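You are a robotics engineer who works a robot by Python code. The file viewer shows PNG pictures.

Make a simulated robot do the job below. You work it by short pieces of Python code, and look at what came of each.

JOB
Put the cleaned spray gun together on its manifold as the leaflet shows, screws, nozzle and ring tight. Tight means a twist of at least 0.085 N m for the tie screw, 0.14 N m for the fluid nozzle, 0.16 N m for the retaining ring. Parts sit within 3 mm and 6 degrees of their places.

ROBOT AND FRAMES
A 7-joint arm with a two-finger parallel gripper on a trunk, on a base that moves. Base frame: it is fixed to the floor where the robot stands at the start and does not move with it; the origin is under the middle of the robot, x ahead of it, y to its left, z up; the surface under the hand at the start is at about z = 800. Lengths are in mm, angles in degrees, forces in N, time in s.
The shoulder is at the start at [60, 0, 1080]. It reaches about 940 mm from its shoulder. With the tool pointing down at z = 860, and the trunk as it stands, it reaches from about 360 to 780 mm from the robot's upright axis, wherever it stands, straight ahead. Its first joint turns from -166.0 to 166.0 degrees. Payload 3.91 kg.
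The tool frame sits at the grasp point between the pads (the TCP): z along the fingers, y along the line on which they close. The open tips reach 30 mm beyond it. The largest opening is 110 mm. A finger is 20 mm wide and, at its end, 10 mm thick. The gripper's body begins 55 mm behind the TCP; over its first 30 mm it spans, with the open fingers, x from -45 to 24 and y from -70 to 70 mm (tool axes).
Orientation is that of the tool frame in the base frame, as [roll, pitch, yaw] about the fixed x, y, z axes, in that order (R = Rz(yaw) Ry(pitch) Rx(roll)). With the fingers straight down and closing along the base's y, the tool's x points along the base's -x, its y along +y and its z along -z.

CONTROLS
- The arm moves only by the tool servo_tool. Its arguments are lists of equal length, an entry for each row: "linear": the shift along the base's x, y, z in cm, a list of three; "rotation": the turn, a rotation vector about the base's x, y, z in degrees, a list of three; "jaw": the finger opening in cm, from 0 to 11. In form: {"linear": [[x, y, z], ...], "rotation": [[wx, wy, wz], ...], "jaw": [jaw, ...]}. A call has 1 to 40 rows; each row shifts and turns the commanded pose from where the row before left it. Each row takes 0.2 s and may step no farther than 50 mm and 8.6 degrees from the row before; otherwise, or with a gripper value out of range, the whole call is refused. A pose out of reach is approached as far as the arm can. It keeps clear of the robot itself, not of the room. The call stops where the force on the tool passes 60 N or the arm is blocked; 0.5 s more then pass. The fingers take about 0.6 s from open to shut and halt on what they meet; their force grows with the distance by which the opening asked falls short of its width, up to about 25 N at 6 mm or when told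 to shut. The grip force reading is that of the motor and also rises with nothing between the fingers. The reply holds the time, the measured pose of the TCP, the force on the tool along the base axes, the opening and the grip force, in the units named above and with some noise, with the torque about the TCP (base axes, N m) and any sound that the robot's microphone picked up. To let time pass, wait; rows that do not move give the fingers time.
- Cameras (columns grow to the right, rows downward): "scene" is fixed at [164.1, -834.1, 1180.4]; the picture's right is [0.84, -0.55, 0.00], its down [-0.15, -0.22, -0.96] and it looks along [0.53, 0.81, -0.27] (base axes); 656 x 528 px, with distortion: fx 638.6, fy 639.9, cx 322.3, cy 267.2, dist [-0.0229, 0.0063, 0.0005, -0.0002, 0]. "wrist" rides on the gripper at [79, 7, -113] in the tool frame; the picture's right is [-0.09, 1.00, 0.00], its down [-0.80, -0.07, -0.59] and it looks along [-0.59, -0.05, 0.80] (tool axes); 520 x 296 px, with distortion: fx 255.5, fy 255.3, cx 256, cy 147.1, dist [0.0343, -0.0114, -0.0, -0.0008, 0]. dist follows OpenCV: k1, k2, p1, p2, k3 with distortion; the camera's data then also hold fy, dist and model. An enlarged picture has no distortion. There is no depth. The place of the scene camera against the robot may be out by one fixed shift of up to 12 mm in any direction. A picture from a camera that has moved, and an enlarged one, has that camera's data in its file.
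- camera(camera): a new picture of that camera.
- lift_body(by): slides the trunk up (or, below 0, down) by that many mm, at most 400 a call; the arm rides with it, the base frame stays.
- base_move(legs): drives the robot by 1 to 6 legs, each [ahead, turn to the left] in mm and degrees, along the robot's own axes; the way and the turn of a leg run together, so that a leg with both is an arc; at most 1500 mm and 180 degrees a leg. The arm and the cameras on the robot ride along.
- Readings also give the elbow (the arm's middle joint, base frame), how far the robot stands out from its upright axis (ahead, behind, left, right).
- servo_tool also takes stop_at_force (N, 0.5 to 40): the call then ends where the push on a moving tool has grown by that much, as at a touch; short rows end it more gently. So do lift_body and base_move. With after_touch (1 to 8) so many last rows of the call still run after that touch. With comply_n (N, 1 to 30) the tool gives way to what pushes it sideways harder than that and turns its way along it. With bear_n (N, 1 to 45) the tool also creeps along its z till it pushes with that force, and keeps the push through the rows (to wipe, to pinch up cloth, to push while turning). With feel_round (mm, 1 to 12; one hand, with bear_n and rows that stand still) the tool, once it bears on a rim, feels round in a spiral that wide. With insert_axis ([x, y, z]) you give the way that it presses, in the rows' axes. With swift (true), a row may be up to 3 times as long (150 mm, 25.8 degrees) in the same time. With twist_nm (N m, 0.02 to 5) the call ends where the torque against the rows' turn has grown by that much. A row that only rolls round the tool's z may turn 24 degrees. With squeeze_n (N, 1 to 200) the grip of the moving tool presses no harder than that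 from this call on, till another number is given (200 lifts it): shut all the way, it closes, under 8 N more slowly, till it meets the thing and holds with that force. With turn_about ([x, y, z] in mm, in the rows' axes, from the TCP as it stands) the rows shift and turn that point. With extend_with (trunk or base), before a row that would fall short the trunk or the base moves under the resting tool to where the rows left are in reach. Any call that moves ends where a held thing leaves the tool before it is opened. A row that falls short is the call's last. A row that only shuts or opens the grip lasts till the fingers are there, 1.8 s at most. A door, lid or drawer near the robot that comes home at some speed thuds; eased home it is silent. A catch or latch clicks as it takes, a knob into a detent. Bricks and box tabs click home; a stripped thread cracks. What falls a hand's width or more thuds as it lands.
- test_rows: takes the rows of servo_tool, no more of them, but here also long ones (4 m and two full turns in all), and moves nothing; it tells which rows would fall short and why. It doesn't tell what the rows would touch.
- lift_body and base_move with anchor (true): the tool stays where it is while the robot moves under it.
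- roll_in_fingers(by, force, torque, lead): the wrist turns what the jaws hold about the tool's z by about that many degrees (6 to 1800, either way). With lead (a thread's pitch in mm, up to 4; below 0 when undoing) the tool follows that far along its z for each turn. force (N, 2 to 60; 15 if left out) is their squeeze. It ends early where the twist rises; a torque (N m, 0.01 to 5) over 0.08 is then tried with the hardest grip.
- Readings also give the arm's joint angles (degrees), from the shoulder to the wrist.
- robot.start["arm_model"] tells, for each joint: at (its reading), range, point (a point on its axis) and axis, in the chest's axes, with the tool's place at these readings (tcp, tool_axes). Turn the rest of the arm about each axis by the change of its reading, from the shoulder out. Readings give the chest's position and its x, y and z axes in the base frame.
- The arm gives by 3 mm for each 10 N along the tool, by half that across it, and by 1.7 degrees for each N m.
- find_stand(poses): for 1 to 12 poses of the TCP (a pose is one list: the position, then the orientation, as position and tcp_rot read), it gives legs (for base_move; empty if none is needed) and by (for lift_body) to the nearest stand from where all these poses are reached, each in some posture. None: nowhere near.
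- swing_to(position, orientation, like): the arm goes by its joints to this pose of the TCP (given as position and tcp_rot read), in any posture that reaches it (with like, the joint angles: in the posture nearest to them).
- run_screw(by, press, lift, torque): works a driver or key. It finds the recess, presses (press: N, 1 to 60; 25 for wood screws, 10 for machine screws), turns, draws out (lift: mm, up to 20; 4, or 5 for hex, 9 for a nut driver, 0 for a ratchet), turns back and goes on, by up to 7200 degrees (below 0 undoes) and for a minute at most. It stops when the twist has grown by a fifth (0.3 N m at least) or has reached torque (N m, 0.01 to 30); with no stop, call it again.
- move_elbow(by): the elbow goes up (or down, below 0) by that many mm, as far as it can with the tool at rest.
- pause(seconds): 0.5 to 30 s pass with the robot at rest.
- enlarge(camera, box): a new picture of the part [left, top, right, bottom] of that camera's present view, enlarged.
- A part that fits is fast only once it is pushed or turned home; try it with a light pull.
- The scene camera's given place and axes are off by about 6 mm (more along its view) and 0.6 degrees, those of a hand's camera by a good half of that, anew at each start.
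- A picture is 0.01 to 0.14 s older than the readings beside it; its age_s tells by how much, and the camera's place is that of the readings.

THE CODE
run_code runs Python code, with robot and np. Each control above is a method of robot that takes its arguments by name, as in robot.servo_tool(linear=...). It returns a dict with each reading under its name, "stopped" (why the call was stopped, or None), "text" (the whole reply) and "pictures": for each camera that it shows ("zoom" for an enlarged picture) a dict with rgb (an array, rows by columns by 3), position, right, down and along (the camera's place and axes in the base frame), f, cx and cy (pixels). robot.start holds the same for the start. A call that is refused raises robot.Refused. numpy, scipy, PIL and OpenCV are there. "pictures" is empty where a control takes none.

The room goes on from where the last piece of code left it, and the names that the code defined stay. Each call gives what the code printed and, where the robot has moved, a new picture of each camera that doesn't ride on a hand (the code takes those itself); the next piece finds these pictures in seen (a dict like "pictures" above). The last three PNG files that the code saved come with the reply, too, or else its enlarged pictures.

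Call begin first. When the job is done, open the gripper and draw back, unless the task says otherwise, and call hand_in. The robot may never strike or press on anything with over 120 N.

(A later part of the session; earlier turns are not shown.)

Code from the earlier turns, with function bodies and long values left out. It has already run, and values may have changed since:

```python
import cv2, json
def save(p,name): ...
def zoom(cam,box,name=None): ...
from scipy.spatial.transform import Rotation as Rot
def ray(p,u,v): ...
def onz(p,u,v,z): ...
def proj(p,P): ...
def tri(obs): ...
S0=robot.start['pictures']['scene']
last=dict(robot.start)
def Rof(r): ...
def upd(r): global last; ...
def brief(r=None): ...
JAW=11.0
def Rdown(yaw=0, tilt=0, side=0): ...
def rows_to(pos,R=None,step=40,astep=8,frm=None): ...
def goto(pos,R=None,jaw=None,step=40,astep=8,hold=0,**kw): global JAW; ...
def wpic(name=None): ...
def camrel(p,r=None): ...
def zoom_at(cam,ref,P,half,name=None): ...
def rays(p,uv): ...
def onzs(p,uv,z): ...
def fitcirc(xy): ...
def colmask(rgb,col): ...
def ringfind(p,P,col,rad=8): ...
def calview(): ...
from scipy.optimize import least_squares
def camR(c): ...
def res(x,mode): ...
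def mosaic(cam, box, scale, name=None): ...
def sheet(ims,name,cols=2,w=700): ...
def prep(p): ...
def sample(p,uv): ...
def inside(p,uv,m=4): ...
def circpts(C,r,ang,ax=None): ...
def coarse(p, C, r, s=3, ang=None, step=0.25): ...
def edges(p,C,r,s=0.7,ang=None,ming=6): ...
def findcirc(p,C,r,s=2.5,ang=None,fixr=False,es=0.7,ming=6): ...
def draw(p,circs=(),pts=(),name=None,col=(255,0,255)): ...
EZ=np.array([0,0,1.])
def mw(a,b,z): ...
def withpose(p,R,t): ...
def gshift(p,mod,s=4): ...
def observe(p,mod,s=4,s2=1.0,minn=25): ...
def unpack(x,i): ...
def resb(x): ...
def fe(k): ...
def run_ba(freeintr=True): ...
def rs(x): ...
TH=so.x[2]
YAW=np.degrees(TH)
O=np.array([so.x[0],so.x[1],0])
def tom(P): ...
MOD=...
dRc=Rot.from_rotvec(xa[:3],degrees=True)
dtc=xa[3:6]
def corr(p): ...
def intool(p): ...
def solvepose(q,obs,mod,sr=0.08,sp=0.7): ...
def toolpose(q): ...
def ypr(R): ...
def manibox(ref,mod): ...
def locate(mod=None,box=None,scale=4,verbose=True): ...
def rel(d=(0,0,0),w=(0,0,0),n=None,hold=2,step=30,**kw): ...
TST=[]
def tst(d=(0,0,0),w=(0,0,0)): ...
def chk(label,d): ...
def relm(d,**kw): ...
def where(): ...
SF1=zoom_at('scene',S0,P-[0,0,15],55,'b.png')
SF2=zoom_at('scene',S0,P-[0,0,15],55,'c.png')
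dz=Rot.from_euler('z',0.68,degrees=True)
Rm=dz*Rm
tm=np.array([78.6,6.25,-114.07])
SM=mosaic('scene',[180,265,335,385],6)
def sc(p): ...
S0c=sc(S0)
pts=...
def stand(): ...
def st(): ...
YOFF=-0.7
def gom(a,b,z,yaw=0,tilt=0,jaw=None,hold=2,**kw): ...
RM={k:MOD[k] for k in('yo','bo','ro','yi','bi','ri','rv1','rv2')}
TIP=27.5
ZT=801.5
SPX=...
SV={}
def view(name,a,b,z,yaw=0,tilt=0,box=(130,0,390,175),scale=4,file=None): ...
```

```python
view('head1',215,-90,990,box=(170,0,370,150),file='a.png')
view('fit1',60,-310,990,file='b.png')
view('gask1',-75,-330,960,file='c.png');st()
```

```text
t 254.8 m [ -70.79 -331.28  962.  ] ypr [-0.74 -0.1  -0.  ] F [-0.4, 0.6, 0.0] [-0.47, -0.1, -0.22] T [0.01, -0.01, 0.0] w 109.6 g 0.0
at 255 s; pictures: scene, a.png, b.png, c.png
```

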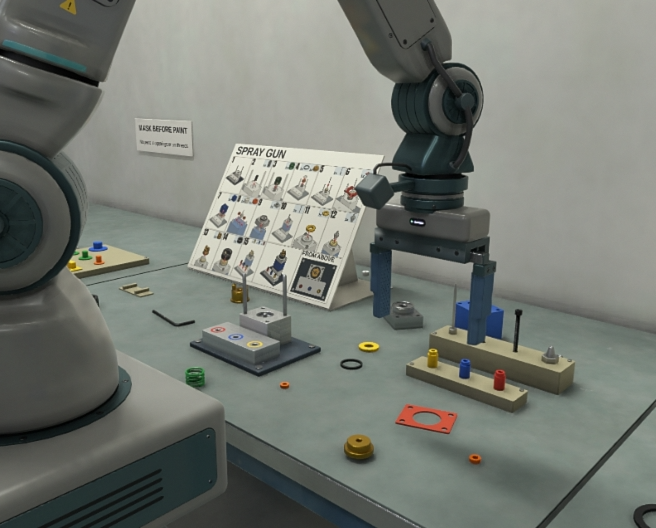

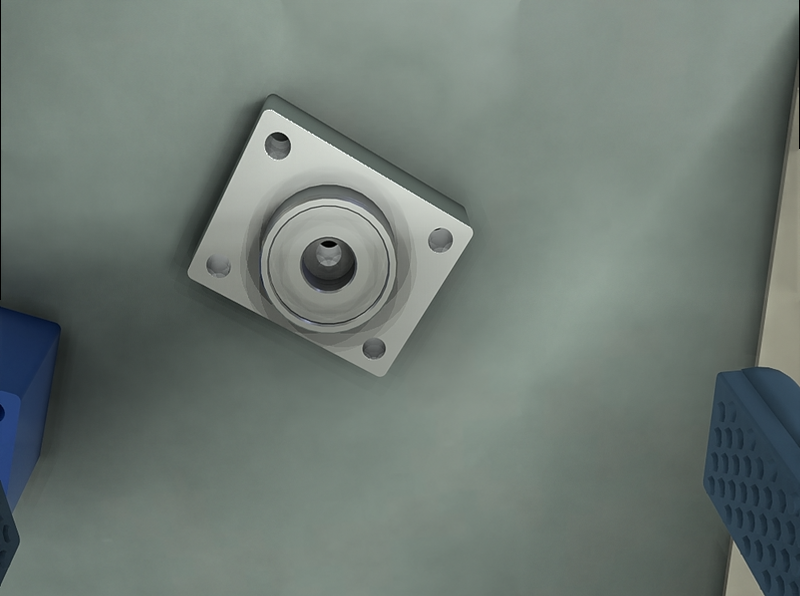

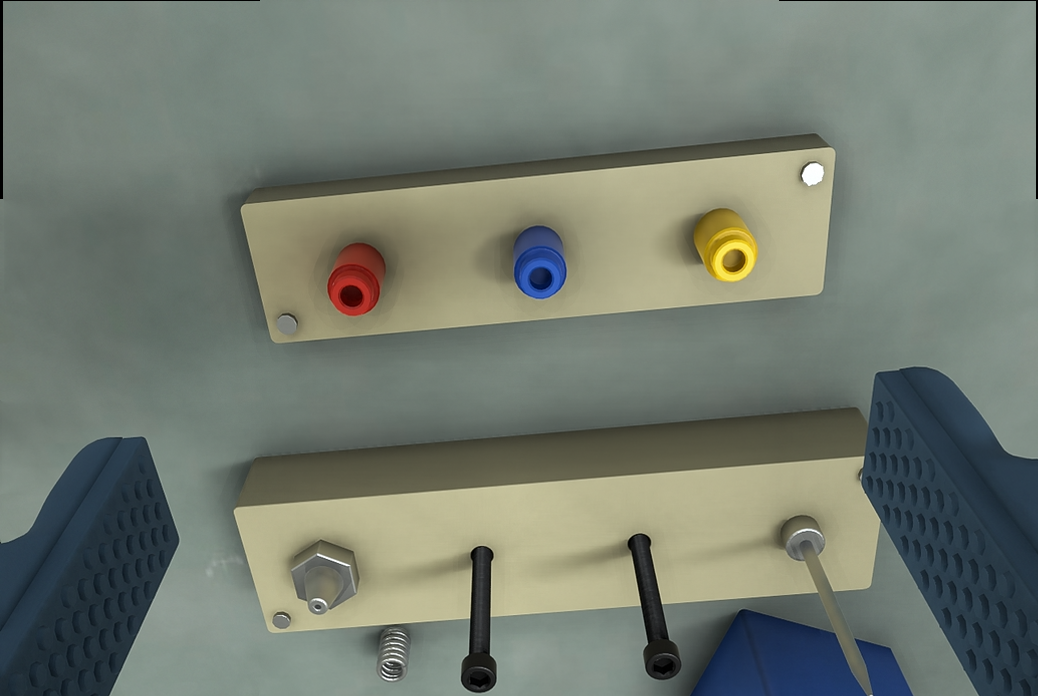

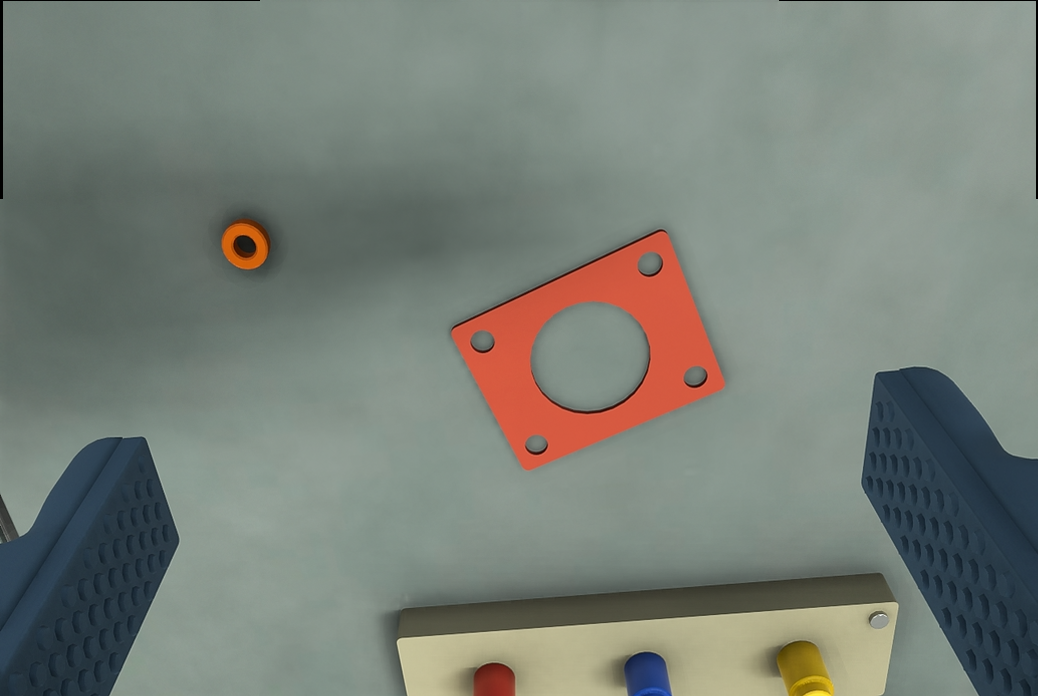

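```python
view('oring1',50,-135,960,box=(170,0,370,150),file='a.png')
view('green1',-105,-75,960,file='b.png');st()
gom(-60,0,1150)
SH=sc(mosaic('scene',[375,275,585,420],6,'c.png'))
```

```text
t 258.3 m [-102.57  -77.33  958.2 ] ypr [-0.64 -0.1   0.  ] F [-0.6, 0.0, -0.3] [-0.39, 0.09, -0.44] T [0.03, 0.0, 0.03] w 109.6 g 0.0
at 260 s; pictures: scene, a.png, b.png, c.png
```

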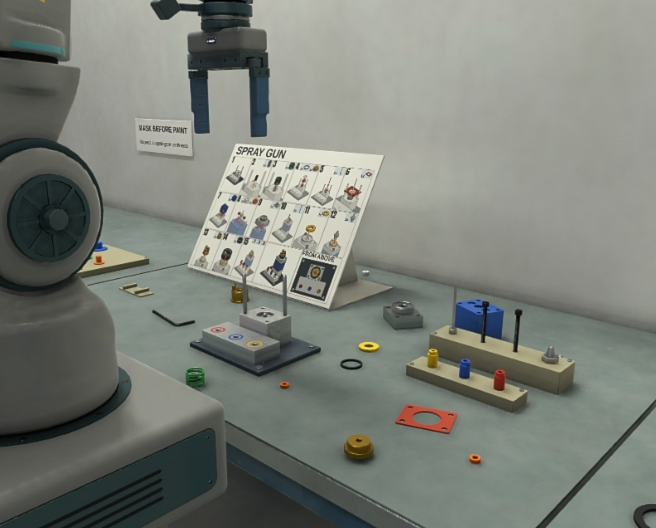

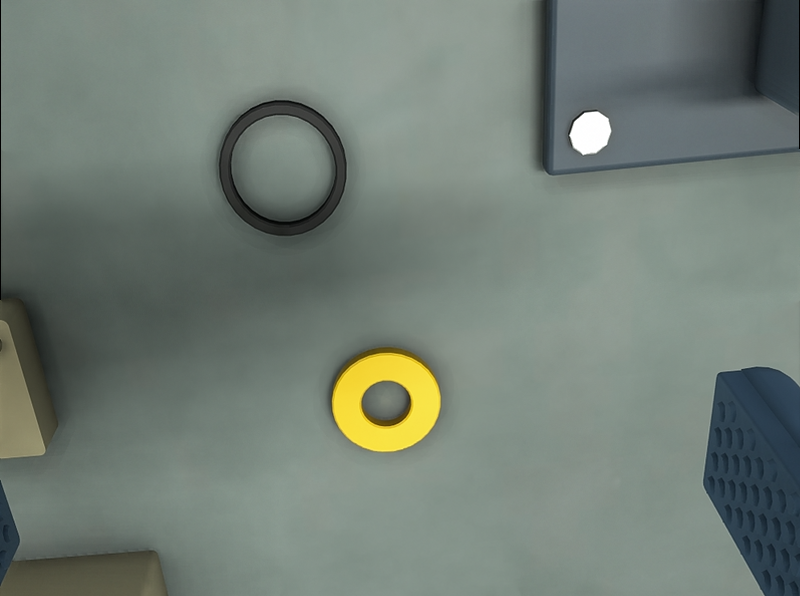

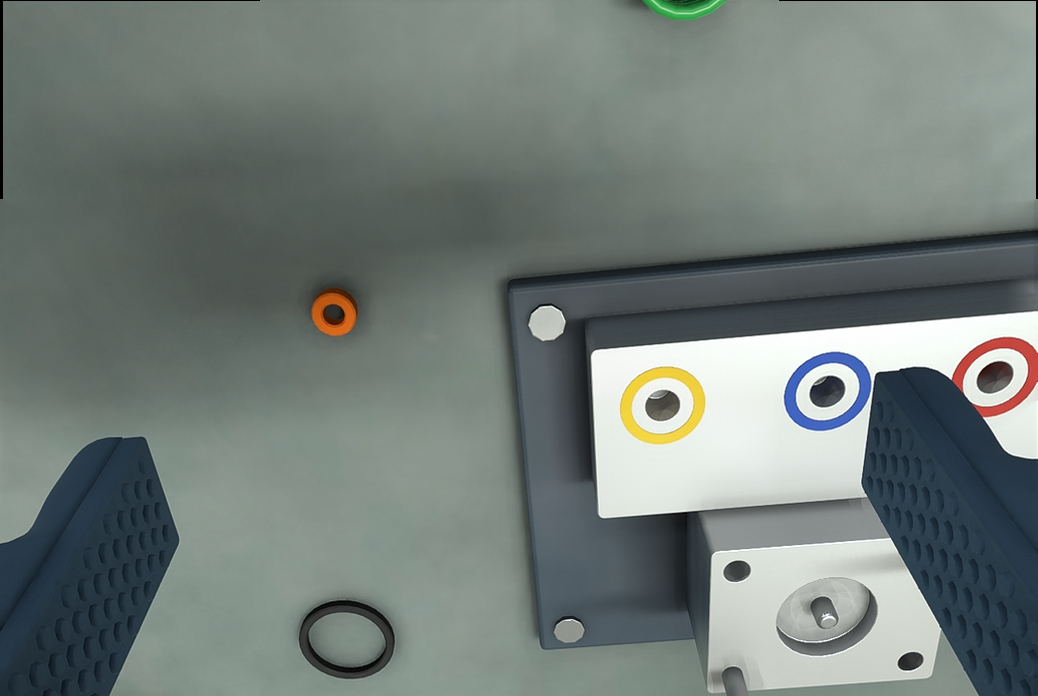

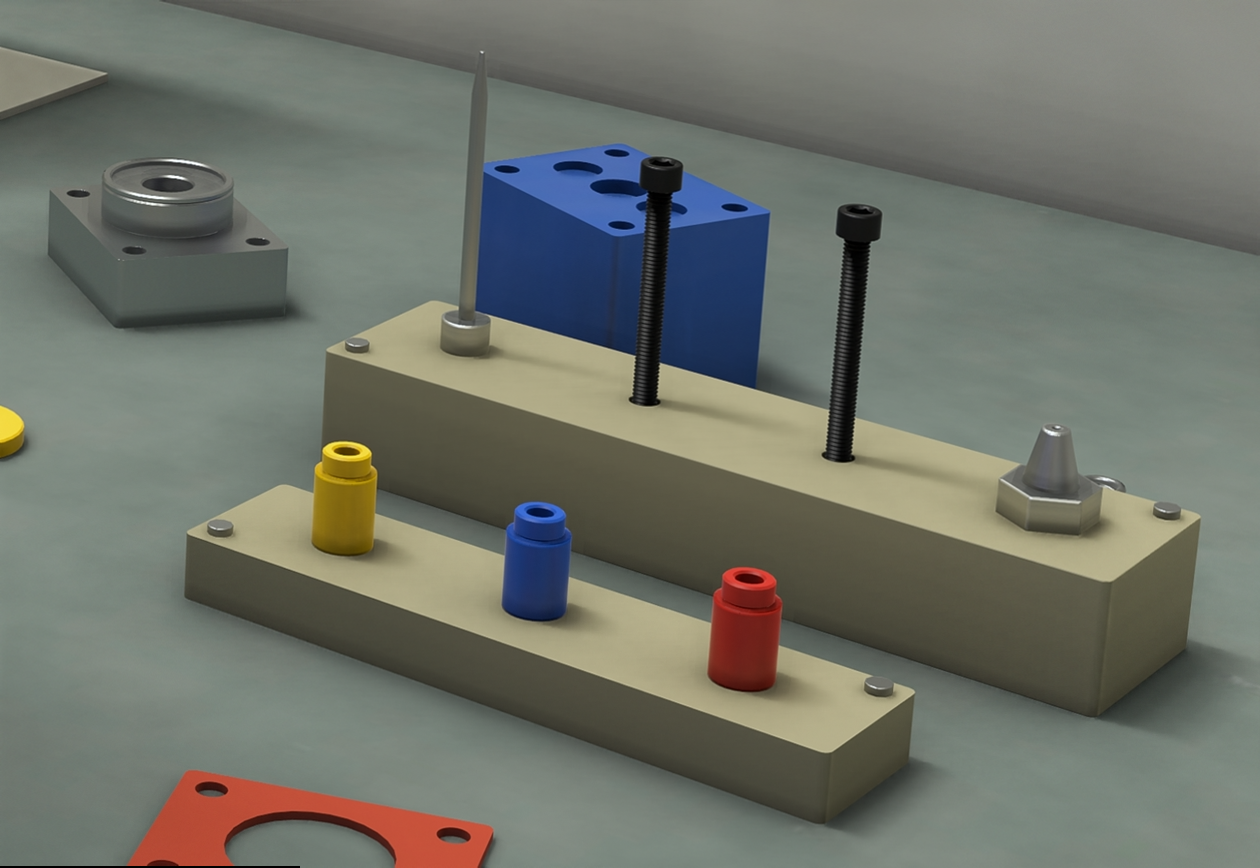

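```python
COR={'hrivR':[(1167,509),('hold1',301,362),('fit1',282,620)],'hrivL':[(357,344),('hold1',991,156)],'ntip':[(482,52),('hold1',1021,348)],
's1':[(662,161),('hold1',760,338),('fit1',663,664)],'s2':[(860,209),('hold1',540,360),('fit1',479,678)],'noz':[(1057,428),('hold1',344,317),('fit1',317,606)],
'frivL':[(220,526),('fit1',813,174),('gask1',879,620)],'frivR':[(879,684),('fit1',288,324)],'fy':[(347,451),('fit1',734,260)],'fb':[(541,512),('fit1',541,278)],'fr':[(749,578),('fit1',352,294)],
'b1':[(621,225),('body1',224,178),('hold2',895,138)],'b2':[(507,169),('body1',429,243)],'b3':[(617,153),('body1',393,374),('hold2',989,335)],'b4':[(734,207),('body1',202,318),('hold2',823,278)],
'h1':[(134,250),('head1',278,145)],'h2':[(78,193),('head1',441,240),('body1',921,57)],'h4':[(258,241),('head1',218,265),('body1',672,88)],
'g1':[(211,789),('gask1',695,376)],'g2':[(453,835),('gask1',536,444)]}
vn=sorted({o[0] for c in COR.values() for o in c[1:]})
SMobs=observe(sc(SM),MOD,s=0,s2=1,minn=20);R0=camR(SM);t0_=SM['position']
def fS(x,ret=False):
    R=Rot.from_rotvec(x[:3],degrees=True)*R0;t=t0_+x[3:6];out=[x[:3]/0.6,x[3:6]/8,x[7:]/0.5,[x[6]/0.4]]
    def W(p):
        q=withpose(p,R,t);q['f']=p['f']*(1+x[6]/100);return q
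    w=W(SM)
    for k,uv in SMobs.items():
        m=MOD[k];Q=onzs(w,uv,m[2])[:,:2];out.append((np.linalg.norm(Q-mw(*m[:3])[:2],axis=1)-m[3])/(1.5 if k[:2]=='rv' else 0.7))
    sh=W(SH);Pts={}
    vv={n:withpose(SV[n],camR(SV[n]),SV[n]['position']+x[7+3*i:10+3*i]) for i,n in enumerate(vn)}
    for k,c in COR.items():
        ob=[(sh,*c[0])]+[(vv[n],u,v) for n,u,v in c[1:]];P,_=tri(ob);Pts[k]=P
        for o in ob:
            oo,d=ray(*o);out.append(np.cross(P-oo,d)/0.25)
    for F,uv,loc_ in ((SF2,(327,333),[0,-24,TIP]),(SF1,(324,318.5),[0,0,TIP])):
        P,Rr=F['tool'];out.append((proj(W(F),P+Rr.apply(loc_))-uv)/np.array([1.5,3]))
    return Pts if ret else np.concatenate(out)
so=least_squares(fS,np.zeros(7+3*len(vn)),loss='soft_l1');print(so.x[:7],so.x[7:].reshape(-1,3),so.fun[-4:])
PT={k:tom(v) for k,v in fS(so.x,True).items()}
for k,v in PT.items(): print(k,v)
xS=so.x.copy();RS=Rot.from_rotvec(xS[:3],degrees=True)*R0;tS=t0_+xS[3:6]
def sc(p):
    q=withpose(p,RS,tS)
    if not p.get('scd'):
        q['f']=p['f']*(1+xS[6]/100)
        if 'fy' in p: q['fy']=p['fy']*(1+xS[6]/100)
    q['scd']=True;return q
S0c=sc(S0);SH=sc(SH);SMc=sc(SM)
def zat(p,uv,a,b):
    # height at which the ray passes the vertical line (a,b), and its miss sideways
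    o,d=ray(p,*uv);P=mw(a,b,0);s=((P-o)[:2]@d[:2])/(d[:2]@d[:2]);Q=o+s*d
    return round(Q[2],2),round(float(np.cross(d[:2]/np.linalg.norm(d[:2]),(Q-P)[:2])),2)
print('studs',zat(SMc,(386,50),-18,25),zat(SMc,(628,60),18,-25),'peg',zat(SMc,(511,290),0,0),'cup',zat(SMc,(511,296),0,0))
print('spring',tri([(SV['hold1'],425,443),(SV['hold2'],358,130),(SV['fit1'],392,669)]),tom(tri([(SV['hold1'],425,443),(SV['hold2'],358,130),(SV['fit1'],392,669)])[0]))
```

```text
[ 0.22 -0.34  0.77 13.43  1.64 -8.72  0.02] [[-0.43  1.15 -0.09]
 [ 1.04 -1.12  0.18]
 [ 1.45 -2.46  0.03]
 [-2.31 -1.01 -0.24]
 [-0.14  0.42 -0.03]
 [ 0.5   2.13  0.32]] [-3.02  0.55  3.04 -3.06]
hrivR [ 184.23 -395.42  836.37]
hrivL [ 146.68 -208.49  836.49]
ntip [ 165.1  -227.61  911.51]
s1 [ 164.48 -277.59  895.14]
s2 [ 165.02 -326.9   894.8 ]
noz [ 165.07 -376.82  856.01]
frivL [  62.03 -228.25  820.74]
frivR [  89.89 -375.4   820.6 ]
fy [  75.67 -252.41  841.92]
fb [  75.8  -302.11  841.81]
fr [  75.43 -351.66  841.83]
b1 [ 229.52 -233.01  852.55]
b2 [ 249.22 -187.31  852.6 ]
b3 [ 282.32 -201.38  852.5 ]
b4 [ 262.42 -247.14  852.66]
h1 [ 196.63 -103.87  822.79]
h2 [224.84 -63.   822.91]
h4 [ 226.01 -124.4   822.91]
g1 [ -19.79 -284.93  805.55]
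g2 [  -2.42 -331.47  805.48]
studs (np.float64(915.0), -0.31) (np.float64(914.81), -0.11) peg (np.float64(853.17), -0.08) cup (np.float64(851.57), -0.04)
spring (array([ 903.23, -311.36,  820.4 ]), [0.27, 1.57, 1.69]) [ 221.62 -366.36  820.4 ]
at 260 s; pictures: none, as the robot has not moved
```

```python
Rm_old=dz.inv()*Rm;tm_old=np.array([78.44,5.86,-114.07])
dR2=Rm_old.inv()*Rm;dt2=Rm_old.inv().apply(tm-tm_old)
dtc=dtc+dRc.apply(dt2);dRc=dRc*dR2
for n in SV: 
    R=camR(SV[n]);SV[n]=withpose(SV[n],R*dR2,SV[n]['position']+R.apply(dt2))
# where is the manifold, seen from the corrected cameras?
ests=[]
for d,w,q,pos,rot in TST:
    c=corr(q['raw']);dR=camR(c)*camR(q).inv()
    ests.append(np.r_[c['position']+dR.apply(mw(0,0,851.5)-q['position']),dR.as_rotvec(degrees=True)])
ests=np.array(ests);print(ests.mean(0),ests.std(0))
O_old,TH_old=O.copy(),TH
m_=ests.mean(0);O=np.array([m_[0],m_[1],0]);TH=TH+np.radians(m_[5]);YAW=np.degrees(TH);YOFF=0
E1=np.array([np.cos(TH),np.sin(TH),0]);E2=np.array([-np.sin(TH),np.cos(TH),0]);print(O,YAW)
dRw=Rot.from_euler('z',TH-TH_old)
for F in (SF1,SF2): F['tool']=(O+dRw.apply(F['tool'][0]-O_old),dRw*F['tool'][1])
SH['f']/=(1+xS[6]/100);SH['scd']=False
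so=least_squares(fS,np.zeros(7+3*len(vn)),loss='soft_l1');print(so.x[:7],so.x[7:].reshape(-1,3),so.fun[-4:])
PT={k:tom(v) for k,v in fS(so.x,True).items()}
for k,v in PT.items(): print(k,v)
xS=so.x.copy();RS=Rot.from_rotvec(xS[:3],degrees=True)*R0;tS=t0_+xS[3:6]
S0c=sc(S0);SH=sc(SH);SMc=sc(SM)
print('studs',zat(SMc,(386,50),-18,25),zat(SMc,(628,60),18,-25),'peg',zat(SMc,(511,290),0,0),'cup',zat(SMc,(511,296),0,0))
P,e=tri([(SV['hold1'],425,443),(SV['hold2'],358,130),(SV['fit1'],392,669)]);print('spring',tom(P),e)
```

```text
[597.01 -12.67 851.8    0.01   0.02  -0.7 ] [0.51 0.45 0.8  0.05 0.05 0.04]
[597.01 -12.67   0.  ] 13.741459045998349
[ 0.2  -0.31  0.14  2.98  3.32 -7.44  0.25] [[ 0.58  0.32 -0.02]
 [ 0.52 -0.15  0.04]
 [-0.22 -0.31 -0.4 ]
 [-0.71 -0.88 -0.22]
 [-0.16  0.36 -0.02]
 [-0.02  0.32  0.09]] [-3.15  0.7   2.96 -2.93]
hrivR [ 189.24 -393.89  834.5 ]
hrivL [ 151.4  -205.65  834.5 ]
ntip [ 169.99 -224.87  910.  ]
s1 [ 169.36 -275.27  893.6 ]
s2 [ 169.9  -324.92  893.28]
noz [ 169.96 -375.18  854.25]
frivL [  66.28 -225.7   818.75]
frivR [  94.34 -373.83  818.59]
fy [  79.97 -249.99  840.02]
fb [  80.13 -300.04  839.92]
fr [  79.78 -349.94  839.95]
b1 [ 232.94 -231.17  851.33]
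b2 [ 252.68 -185.23  851.34]
b3 [ 285.97 -199.33  851.23]
b4 [ 265.99 -245.33  851.44]
h1 [ 199.82 -101.45  821.39]
h2 [228.14 -60.31 821.49]
h4 [ 229.33 -122.03  821.53]
g1 [ -15.79 -282.71  803.27]
g2 [   1.72 -329.58  803.22]
studs (np.float64(915.06), -0.3) (np.float64(914.88), -0.15) peg (np.float64(853.19), -0.07) cup (np.float64(851.59), -0.04)
spring [ 225.86 -364.31  820.2 ] [0.39, 0.53, 0.65]
at 260 s; pictures: none, as the robot has not moved
```

```python
def cfit(p,uv,z,r,s=1.0,ang=None,es=0.7,ming=6):
    C=onz(p,*uv,z);o=findcirc(p,C,r,s,ang,es=es,ming=ming)
    if o is None: return None
    return np.round(np.r_[tom(o['C']),o['r'],o['n'],o['sd']],2)
def rad3(p,pix,z):
    Q=onzs(p,pix,z);c,r,sd=fitcirc(Q[:,:2]) if len(pix)>3 else (Q[:,:2].mean(0),np.linalg.norm(Q[0]-Q[1])/2,0)
    return np.round(np.r_[tom([c[0],c[1],z]),r],2)
p=SV['oring1']
print('oring out',rad3(p,[(220,168),(346,168)],804.5),'in',rad3(p,[(231,168),(335,168)],804.5))
print('yel out',rad3(p,[(332,402),(441,402)],805.5),'in',rad3(p,[(361,403),(411,403)],805.5))
p=SV['gask1'];print('gasket hole',cfit(p,(590,357),803.3,16.5),[cfit(p,uv,803.3,3.3) for uv in[(482,341),(650,264),(695,376),(536,444)]])
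print('or2',rad3(p,[(222,246),(269,246)],806.5),rad3(p,[(234,246),(257,246)],806.5))
p=SV['hold2'];print('spring',rad3(p,[(337,130),(379,130)],821),rad3(p,[(344,130),(372,130)],821))
p=SV['body1'];print('body',[cfit(p,uv,851.4,r) for uv,r in[((224,178),3.3),((429,243),3.3),((393,374),3.3),((202,318),3.3),((241,260),6.5),((384,303),6.5),((313,281),7.5)]],rad3(p,[(302,276),(330,276)],846.4))
p=SV['head1'];print('head',[cfit(p,uv,821.4,3.3) for uv in[(278,145),(441,240),(374,348),(218,265)]],rad3(p,[(261,265),(397,265)],833.4),rad3(p,[(269,265),(389,265)],833.4),rad3(p,[(301,264),(357,264)],831.4))
def szoom(m,half=55,name=None): return sc(zoom_at('scene',S0c,mw(*m),half,name))
def big(p,k=2,c=None,h=None):
    im=p['rgb']
    if c is not None:
        u,v=proj(p,mw(*c));x0=int(max(0,u-h));y0=int(max(0,v-h));im=im[y0:y0+2*h,x0:x0+2*h]
    else: x0=y0=0
    q={kk:p[kk] for kk in('position','right','down','along')};q.update(rgb=cv2.resize(im,None,fx=k,fy=k,interpolation=cv2.INTER_CUBIC),f=p['f']*k,cx=(p['cx']-x0+.5)*k-.5,cy=(p['cy']-y0+.5)*k-.5);return q
ZP=big(szoom((-134,-300,810)),4,(-134,-300,810),110);save(ZP,'a.png')
ZG=big(szoom((-155,-36,812)),4,(-155,-36,812),90);save(ZG,'b.png')
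ZO=big(szoom((68,-130,803)),2.5,(68,-130,803),170);save(ZO,'c.png')
```

```text
oring out [  33.1  -145.12  804.5    15.79] in [  33.1  -145.12  804.5    13.03]
yel out [  99.1  -123.76  805.5    15.61] in [  99.4  -123.93  805.5     7.16]
gasket hole [ -23.81 -312.26  803.3    16.57   45.      0.08] [array([ -31.46, -341.98,  803.3 ,    3.36,   60.  ,    0.06]), array([ -48.96, -294.98,  803.3 ,    3.38,   60.  ,    0.04]), array([ -15.14, -282.37,  803.3 ,    3.36,   60.  ,    0.05]), array([   2.39, -329.37,  803.3 ,    3.37,   60.  ,    0.04])]
or2 [ -64.79 -400.65  806.5     6.15] [ -64.79 -400.65  806.5     3.01]
spring [ 225.48 -364.67  821.      5.62] [ 225.48 -364.67  821.      3.74]
body [array([ 232.45, -231.4 ,  851.4 ,    3.35,   60.  ,    0.03]), array([ 252.22, -185.42,  851.4 ,    3.35,   60.  ,    0.03]), array([ 285.32, -199.64,  851.4 ,    3.33,   60.  ,    0.04]), array([ 265.56, -245.64,  851.4 ,    3.34,   60.  ,    0.04]), array([ 251.76, -232.06,  851.4 ,    6.57,   60.  ,    0.04]), array([ 265.99, -198.96,  851.4 ,    6.56,   60.  ,    0.04]), array([ 258.87, -215.52,  851.4 ,    7.57,   60.  ,    0.04])] [ 259.13 -215.54  846.4     3.55]
head [array([ 200.87, -100.93,  821.4 ,    3.37,   60.  ,    0.05]), array([229.24, -59.78, 821.4 ,   3.39,  60.  ,   0.05]), array([258.89, -80.2 , 821.4 ,   3.35,  59.  ,   0.06]), array([ 230.51, -121.36,  821.4 ,    3.41,   43.  ,    0.06])] [229.18 -90.26 833.4   18.08] [229.18 -90.26 833.4   15.96] [229.6  -90.32 831.4    7.5 ]
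at 260 s; pictures: a.png, b.png, c.png
```

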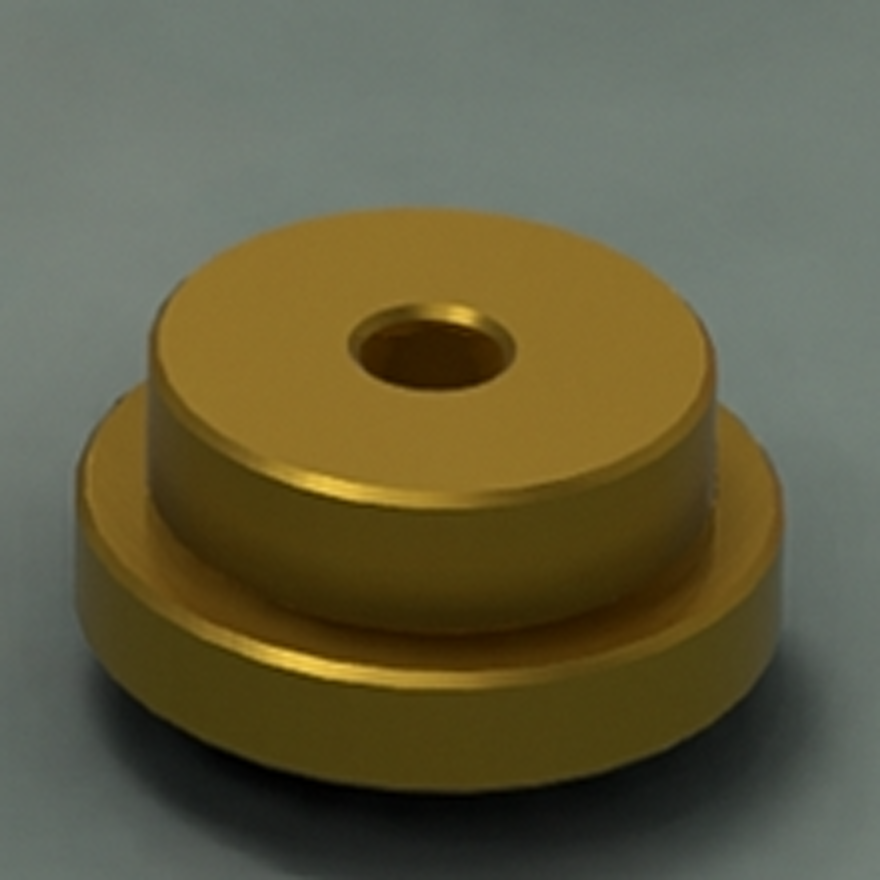

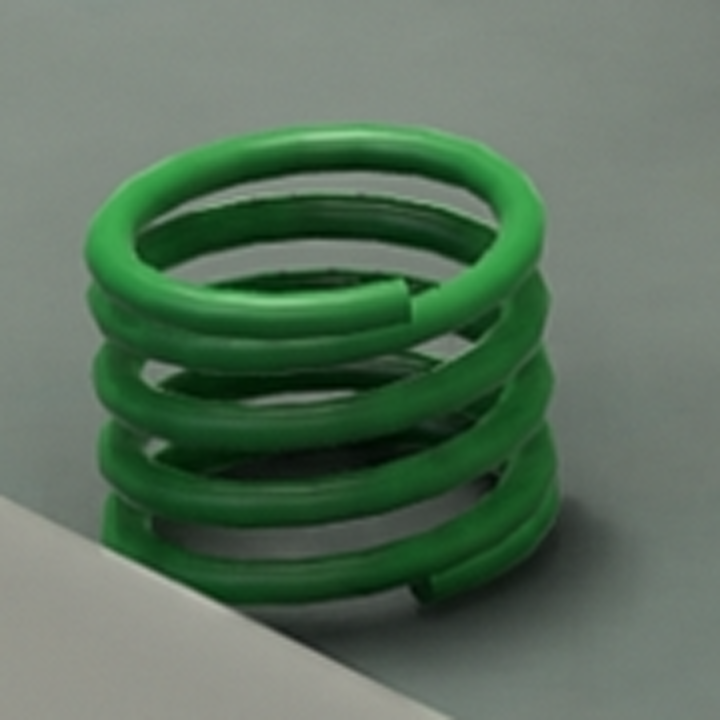

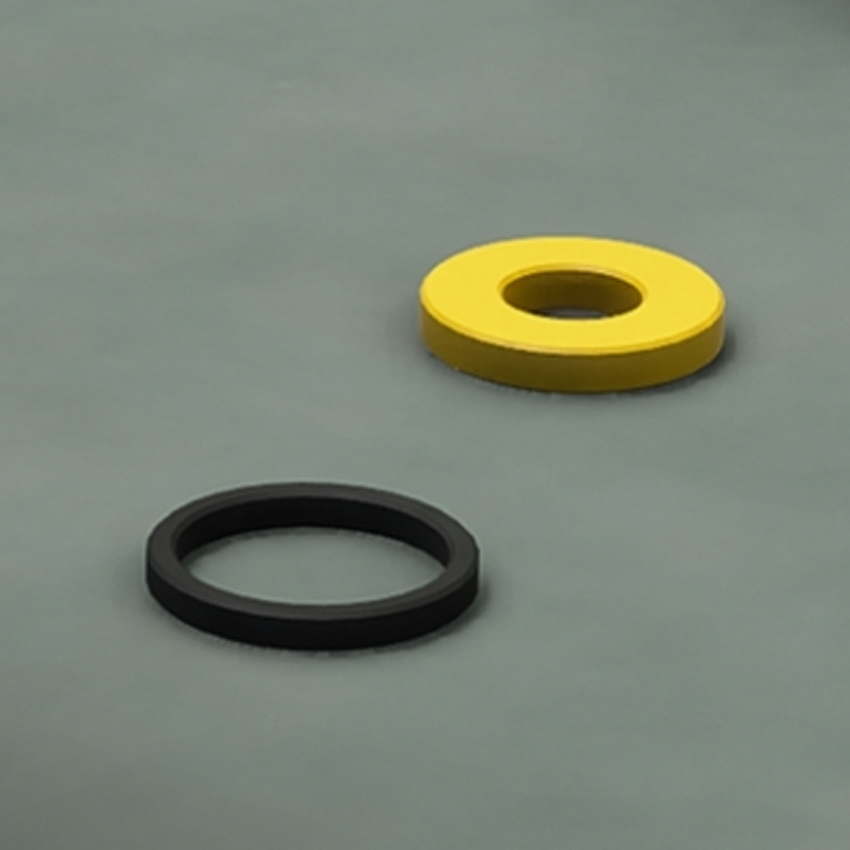

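```python
ZT=801.4
def look(box=(190,65,325,160),scale=6):
    return corr(mosaic('wrist',box,scale))
def tip(p):
    P,R=toolpose(p);return tom(P+R.apply([0,0,TIP]))
def tloc(p,Pw):
    P,R=toolpose(p);return R.inv().apply(np.array(Pw)-P)
def ov(p,circs=(),name='a.png',k=1.3,cross=True):
    q=big(p,k) if k!=1 else p
    im=q['rgb'].copy()
    cols=[(255,0,255),(0,255,255),(255,255,0),(255,80,0),(0,255,0)]
    for i,c in enumerate(circs):
        uv=proj(q,circpts(mw(*c[:3]),c[3],np.linspace(0,2*np.pi,40,endpoint=False)))
        for x in list(uv)+[proj(q,mw(*c[:3]))]: cv2.circle(im,(int(round(x[0])),int(round(x[1]))),1,cols[i%5],-1)
    save(im,name);return q
gom(100,-300,1030);gom(225.6,-364.5,960,jaw=2.6);gom(225.6,-364.5,870,hold=3);st()
p=look();print(tip(p));q=ov(p,[(225.6,-364.5,820.4,5.6),(225.6,-364.5,802,5.6)])
```

```text
t 266.0 m [ 227.42 -364.07  870.7 ] ypr [-0.04  0.    0.4 ] F [0.7, 0.3, 0.3] [-0.01, -0.05, -0.17] T [-0.04, 0.0, 0.01] w 25.9 g 0.0 
[ 227.56 -364.17  842.58]
at 266 s; pictures: scene, a.png
```

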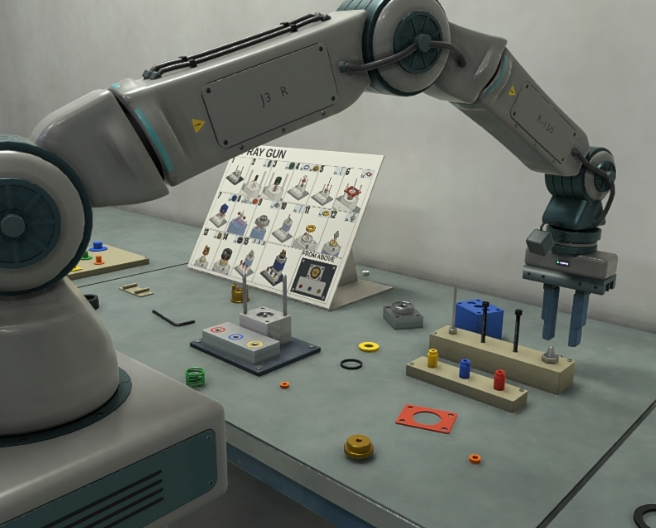

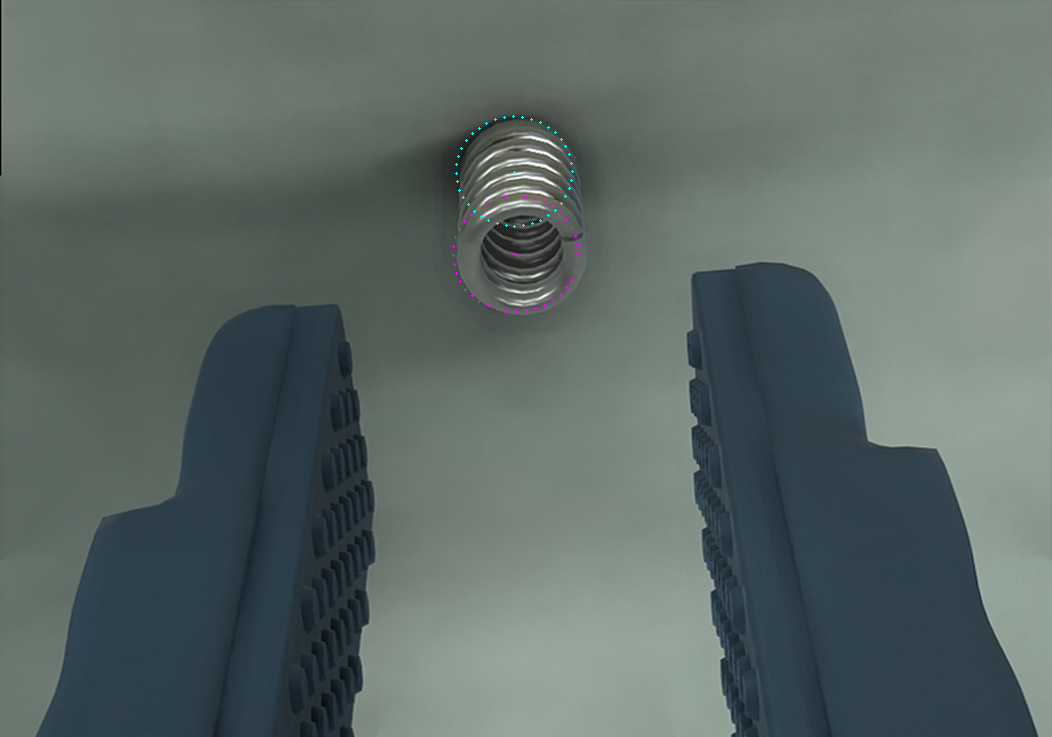

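```python
def px(q,u,v,z): return tom(onz(q,u,v,z))
C=px(q,521,259,820.6);print(C)
def totip(p,target,**kw):
    d=np.array(target,float)-tip(p);kw.setdefault('hold',2);return relm(d,**kw)
totip(p,[C[0],C[1],826]);p=look();print(tip(p))
totip(p,[C[0],C[1],812.5],step=5,stop_at_force=4);st();p=look();print(tip(p));q=ov(p,[(C[0],C[1],820.6,5.9)])
```

```text
[ 226.01 -364.02  820.6 ]
[ 227.17 -363.06  824.32]
t 268.0 m [ 225.94 -362.99  842.  ] ypr [-0.04  0.    0.4 ] F [-0.3, -0.3, -0.3] [0.17, 0.34, 0.32] T [-0.01, -0.01, 0.01] w 25.9 g 0.1 
[ 224.8  -363.36  815.16]
at 268 s; pictures: scene, a.png
```

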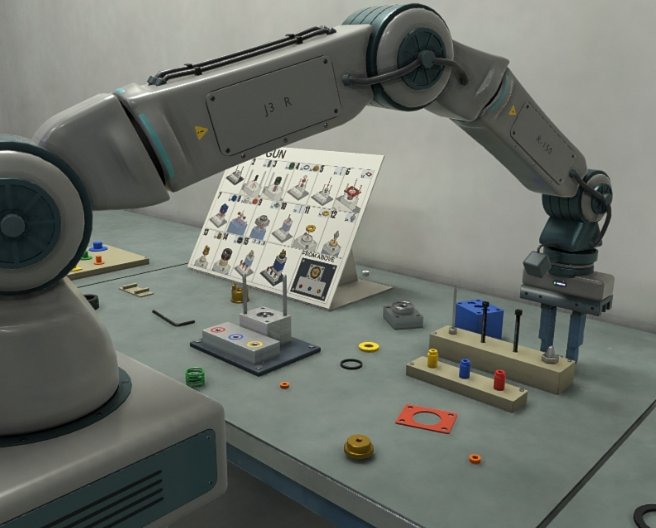

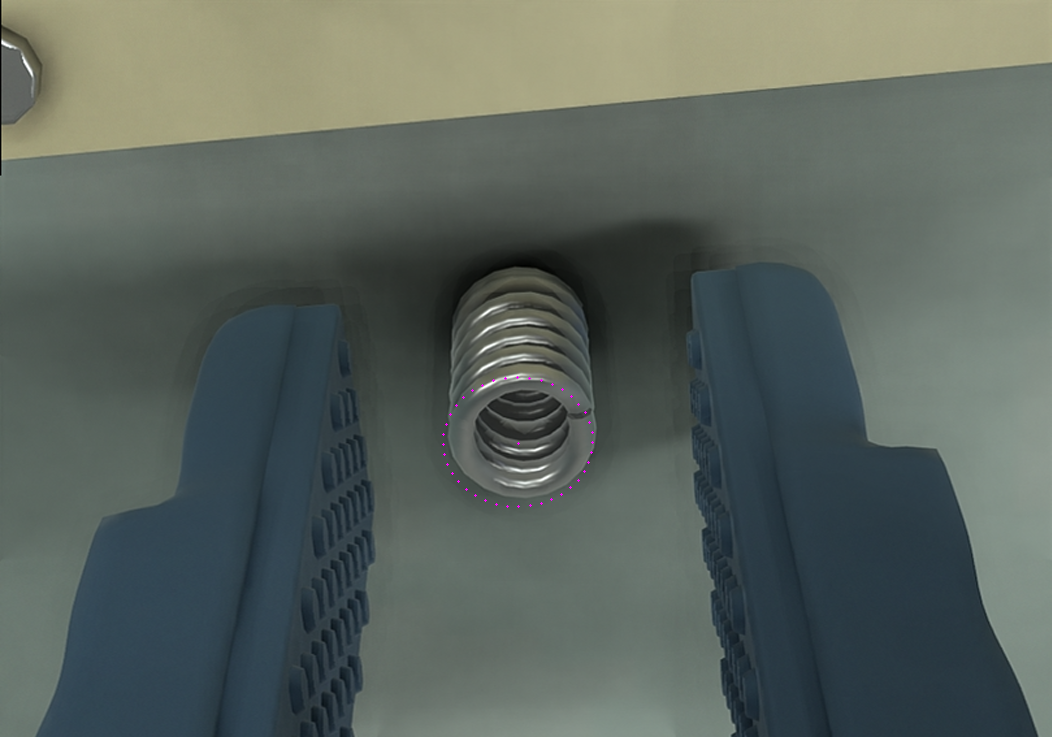

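```python
def relocate(raw,mod=None):
    mod=mod or MOD;q=corr(raw);obs=observe(q,mod);w,e,rms=solvepose(q,obs,mod);return w
w=relocate(TST[0][2]['raw'])
far=np.radians(np.linspace(-60,60,30))+TH
for z in (851.5,847.5,845.5,843.5,841.5):
    o=findcirc(w,mw(0,0,z),13,0,ang=far,fixr=True,es=0.9)
    if o: print(z,tom(o['C']),o['n'],o['sd'])
o=findcirc(w,mw(0,0,851.5),13,0,es=0.6);print(tom(o['C']),o['r'])
ov(big(w,3,(0,0,848),100),[(0,0,851.5,13),(0,0,845.5,13),(0,0,853.2,2.75),(0,0,845.5,2.75)],'b.png',k=1)
relm((0.6,-0.3,-2.7),stop_at_force=4)
def grip(jaw,sq=None,n=1,hold=2):
    global JAW;JAW=jaw;kw={} if sq is None else {'squeeze_n':sq}
    return upd(robot.servo_tool(linear=[[0,0,0]]*(n+hold),rotation=[[0,0,0]]*(n+hold),jaw=[jaw]*(n+hold),**kw))
grip(0,8,hold=4);st();p=look();print(tip(p));q=ov(p,[])
```

```text
851.5 [  0.6   -0.14 851.5 ] 24 0.0827721547438493
847.5 [ -0.47  -0.07 847.5 ] 30 0.039311418393210444
845.5 [  0.69  -0.12 845.5 ] 30 0.03972331390269814
843.5 [  1.05  -0.71 843.5 ] 22 0.07783958370260202
841.5 [  1.76  -0.46 841.5 ] 14 0.08081659448225678
[ -0.     0.01 851.5 ] 13.577956222266607
t 271.0 m [ 227.21 -364.95  839.8 ] ypr [ 0.06 -0.    0.3 ] F [0.1, 0.2, 0.3] [0.01, 0.0, 0.08] T [0.0, -0.01, 0.01] w 11.0 g 11.0 
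[ 227.31 -364.6   811.57]
at 271 s; pictures: scene, b.png, a.png
```

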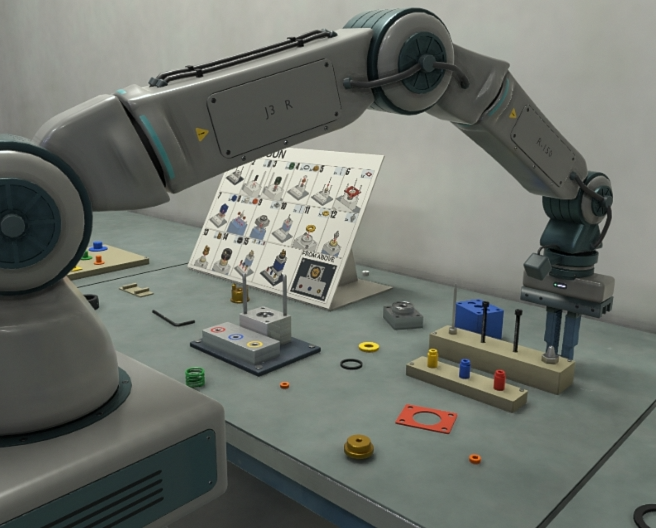

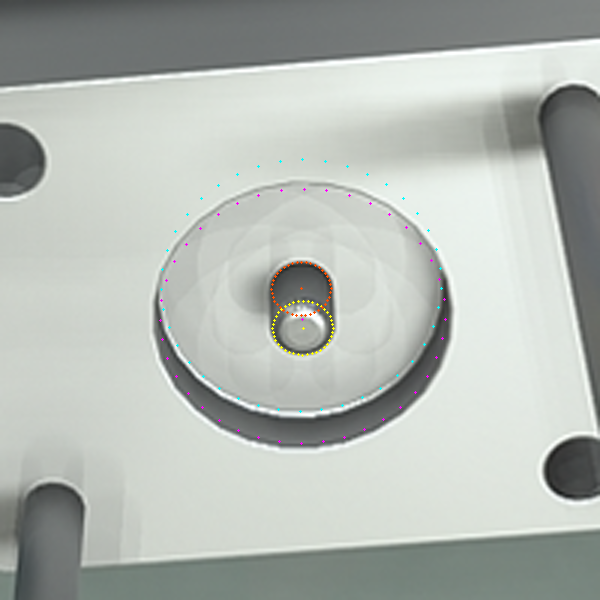

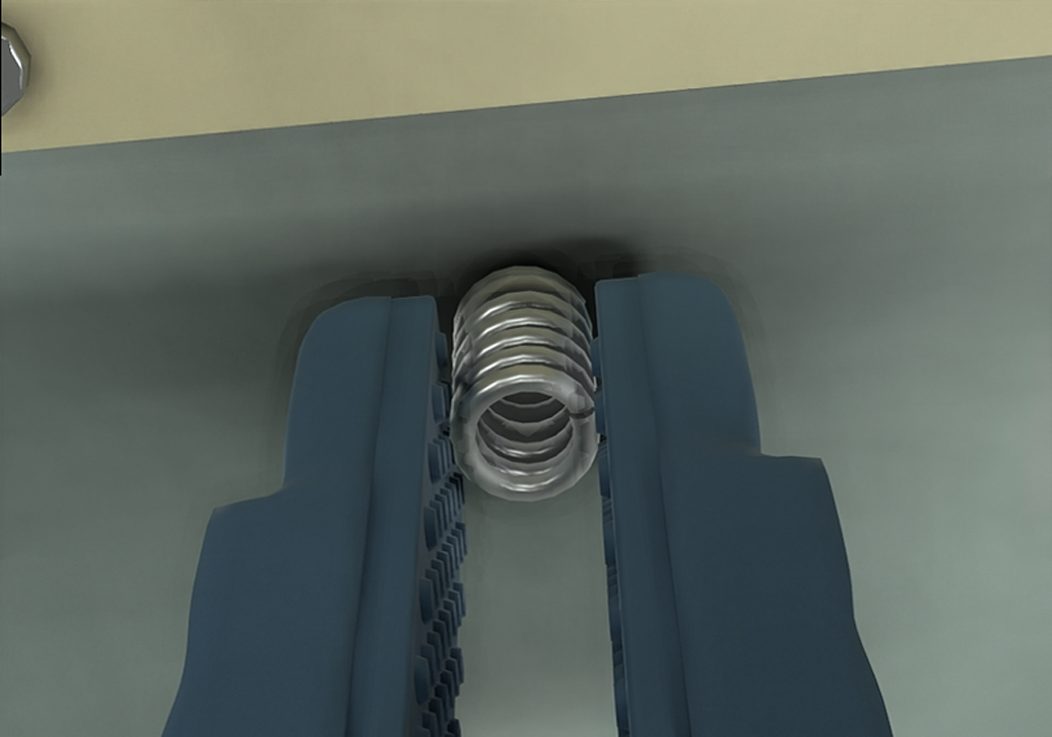

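```python
def inhand(q,u,v,z): return onz(intool(q),u,v,z)
print(inhand(q,525,439,18.7),inhand(q,524,439,18.7))
relm((0,0,30),step=10);st()
gom(225,-364,1000);gom(0,0,1000);q=locate()
gom(0,0,905,hold=3);st();w=locate(scale=6,box=(150,0,370,150));print(tip(w))
q=ov(big(w,1.5,(0,0,860),280),[(0,0,853.2,2.8)],'a.png',k=1)
s_=big(szoom((0,0,865)),3,(0,0,865),140);save(s_,'b.png')
```

```text
[ 1.05  0.13 18.7 ] [ 1.06  0.06 18.7 ]
t 272.1 m [ 225.52 -362.58  870.3 ] ypr [ 0.06 -0.    0.3 ] F [0.0, 0.3, -0.7] [0.26, 0.12, 0.35] T [0.02, 0.04, 0.0] w 11.0 g 10.7 
loc [  4.85  -1.21 999.4 ] [13.75  0.09 -0.25] e [ 0.02 -0.04  0.04 -0.14 -0.31 -0.43] rms 0.05 ['hA', 'hB', 'rv3', 'rv4']
t 277.4 m [ -2.34   0.54 905.  ] ypr [-0.14  0.4   0.1 ] F [0.1, 0.6, -0.4] [0.3, 0.12, -0.46] T [0.02, 0.02, -0.02] w 11.0 g 10.4 
loc [ -2.78   0.45 903.77] [13.76  0.39  0.08] e [ 0.01 -0.    0.08  1.13  0.12 -0.93] rms 0.07 ['yo', 'bo', 'yi', 'bi', 'hA', 'hB', 'rv3', 'rv4']
[ -2.59   0.48 876.27]
at 277 s; pictures: scene, a.png, b.png
```

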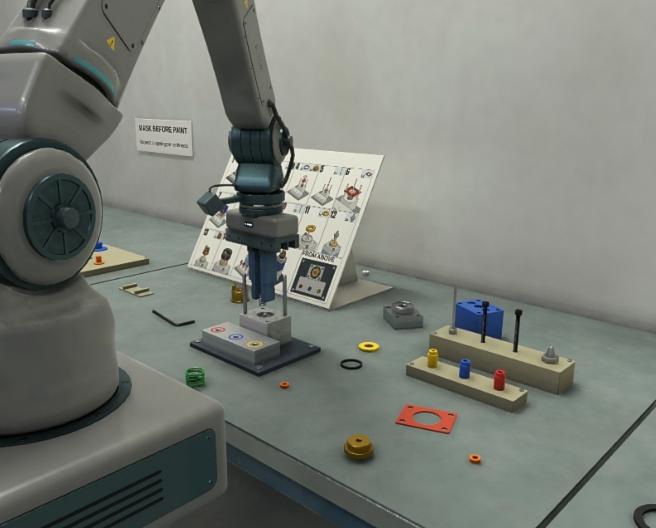

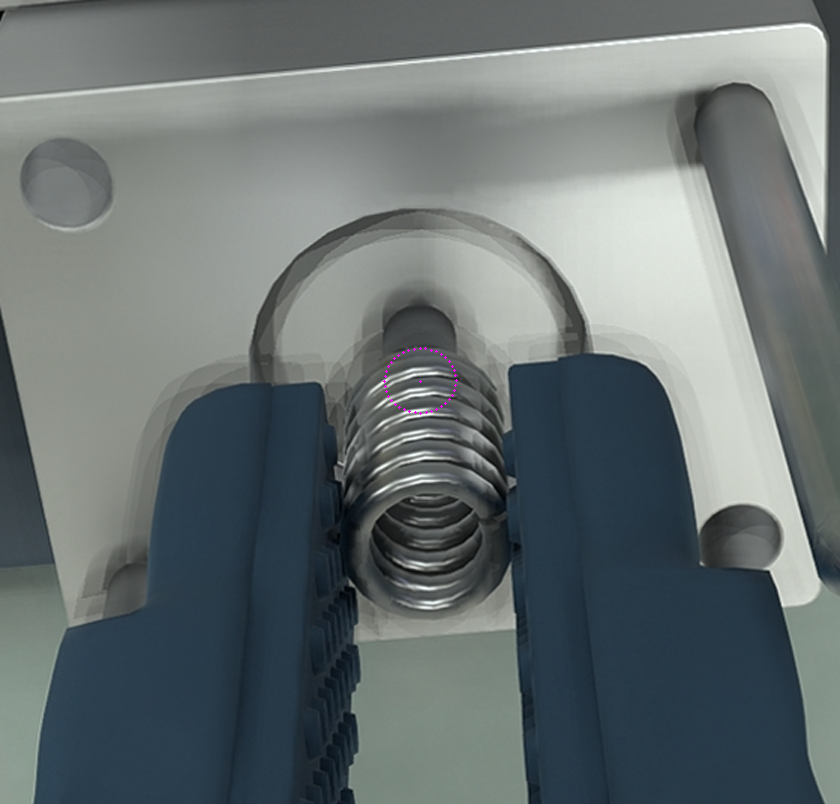

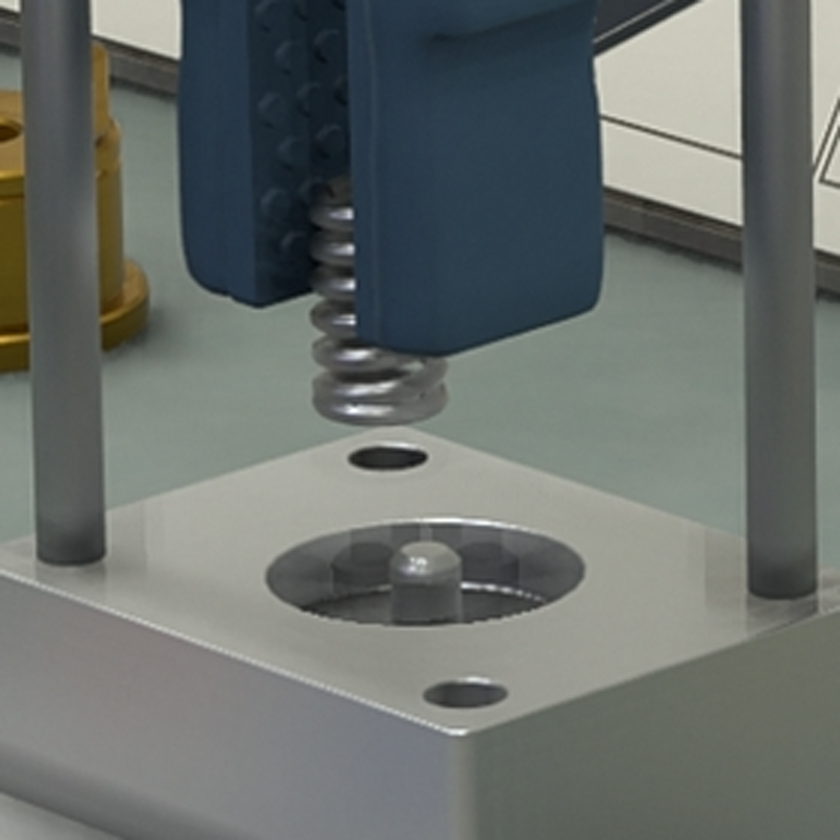

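```python
def held(w,off):
    P,R=toolpose(w);return tom(P+R.apply(off))
def slat(p,u,v,m):
    # sideways miss (mm, + = to the picture's right) and height of a scene ray at the vertical line through m
    z,miss=zat(p,(u,v),m[0],m[1]);return z,miss
def path(ds,hold=1,**kw):
    L=[list((d[0]*E1+d[1]*E2+d[2]*EZ)/10) for d in ds]+[[0,0,0]]*hold
    r=upd(robot.servo_tool(linear=L,rotation=[[0,0,0]]*len(L),jaw=[JAW]*len(L),**kw))
    if r['stopped']: print('STOPPED',r['stopped'][:90])
    return r
LBOX=(150,0,370,150);LMOD=MOD
def loc(scale=4): return locate(LMOD,box=LBOX,scale=scale,verbose=False)
def align(off,target,tol=0.25,ztol=0.8,tries=10,w=None,locfn=None):
    locfn=locfn or loc
    for i in range(tries+1):
        if w is None: w=locfn()
        e=np.array(target,float)-held(w,off);print('  err',e,len(w.get('obs',())))
        if (np.hypot(*e[:2])<tol and abs(e[2])<ztol) or i==tries: break
        if np.linalg.norm(e)<2.5: path([(e[0],e[1],2.5),(0,0,e[2]-2.5)],hold=2)
        else: relm(e,hold=2,step=10)
        w=None
    return w
off=np.array([1.05,0.1,37.7]);m=held(w,off);print(m,slat(s_,380,405,m),slat(s_,380,425,m),slat(s_,426,560,(0,0)))
w=align(off,(0,0,856),w=w)
s_=big(szoom((0,0,860)),3,(0,0,860),110);save(s_,'b.png')
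```

```text
[ -3.57   0.6  866.06] (np.float64(867.27), 0.4) (np.float64(865.49), 0.44) (np.float64(852.69), -0.11)
  err [  3.57  -0.6  -10.06] 8
  err [-0.91 -0.4  -0.52] 6
  err [ 0.51 -0.64  1.33] 8
  err [-0.42 -0.07 -0.64] 8
  err [0.64 0.42 0.88] 8
  err [ 0.55 -1.21 -1.29] 8
  err [-0.4  -0.72  1.24] 8
  err [-0.21  0.87 -0.41] 6
  err [-0.53 -0.    0.28] 6
  err [-0.53 -0.1  -0.22] 6
  err [ 0.94 -0.43 -0.56] 8
at 287 s; pictures: scene, b.png
```

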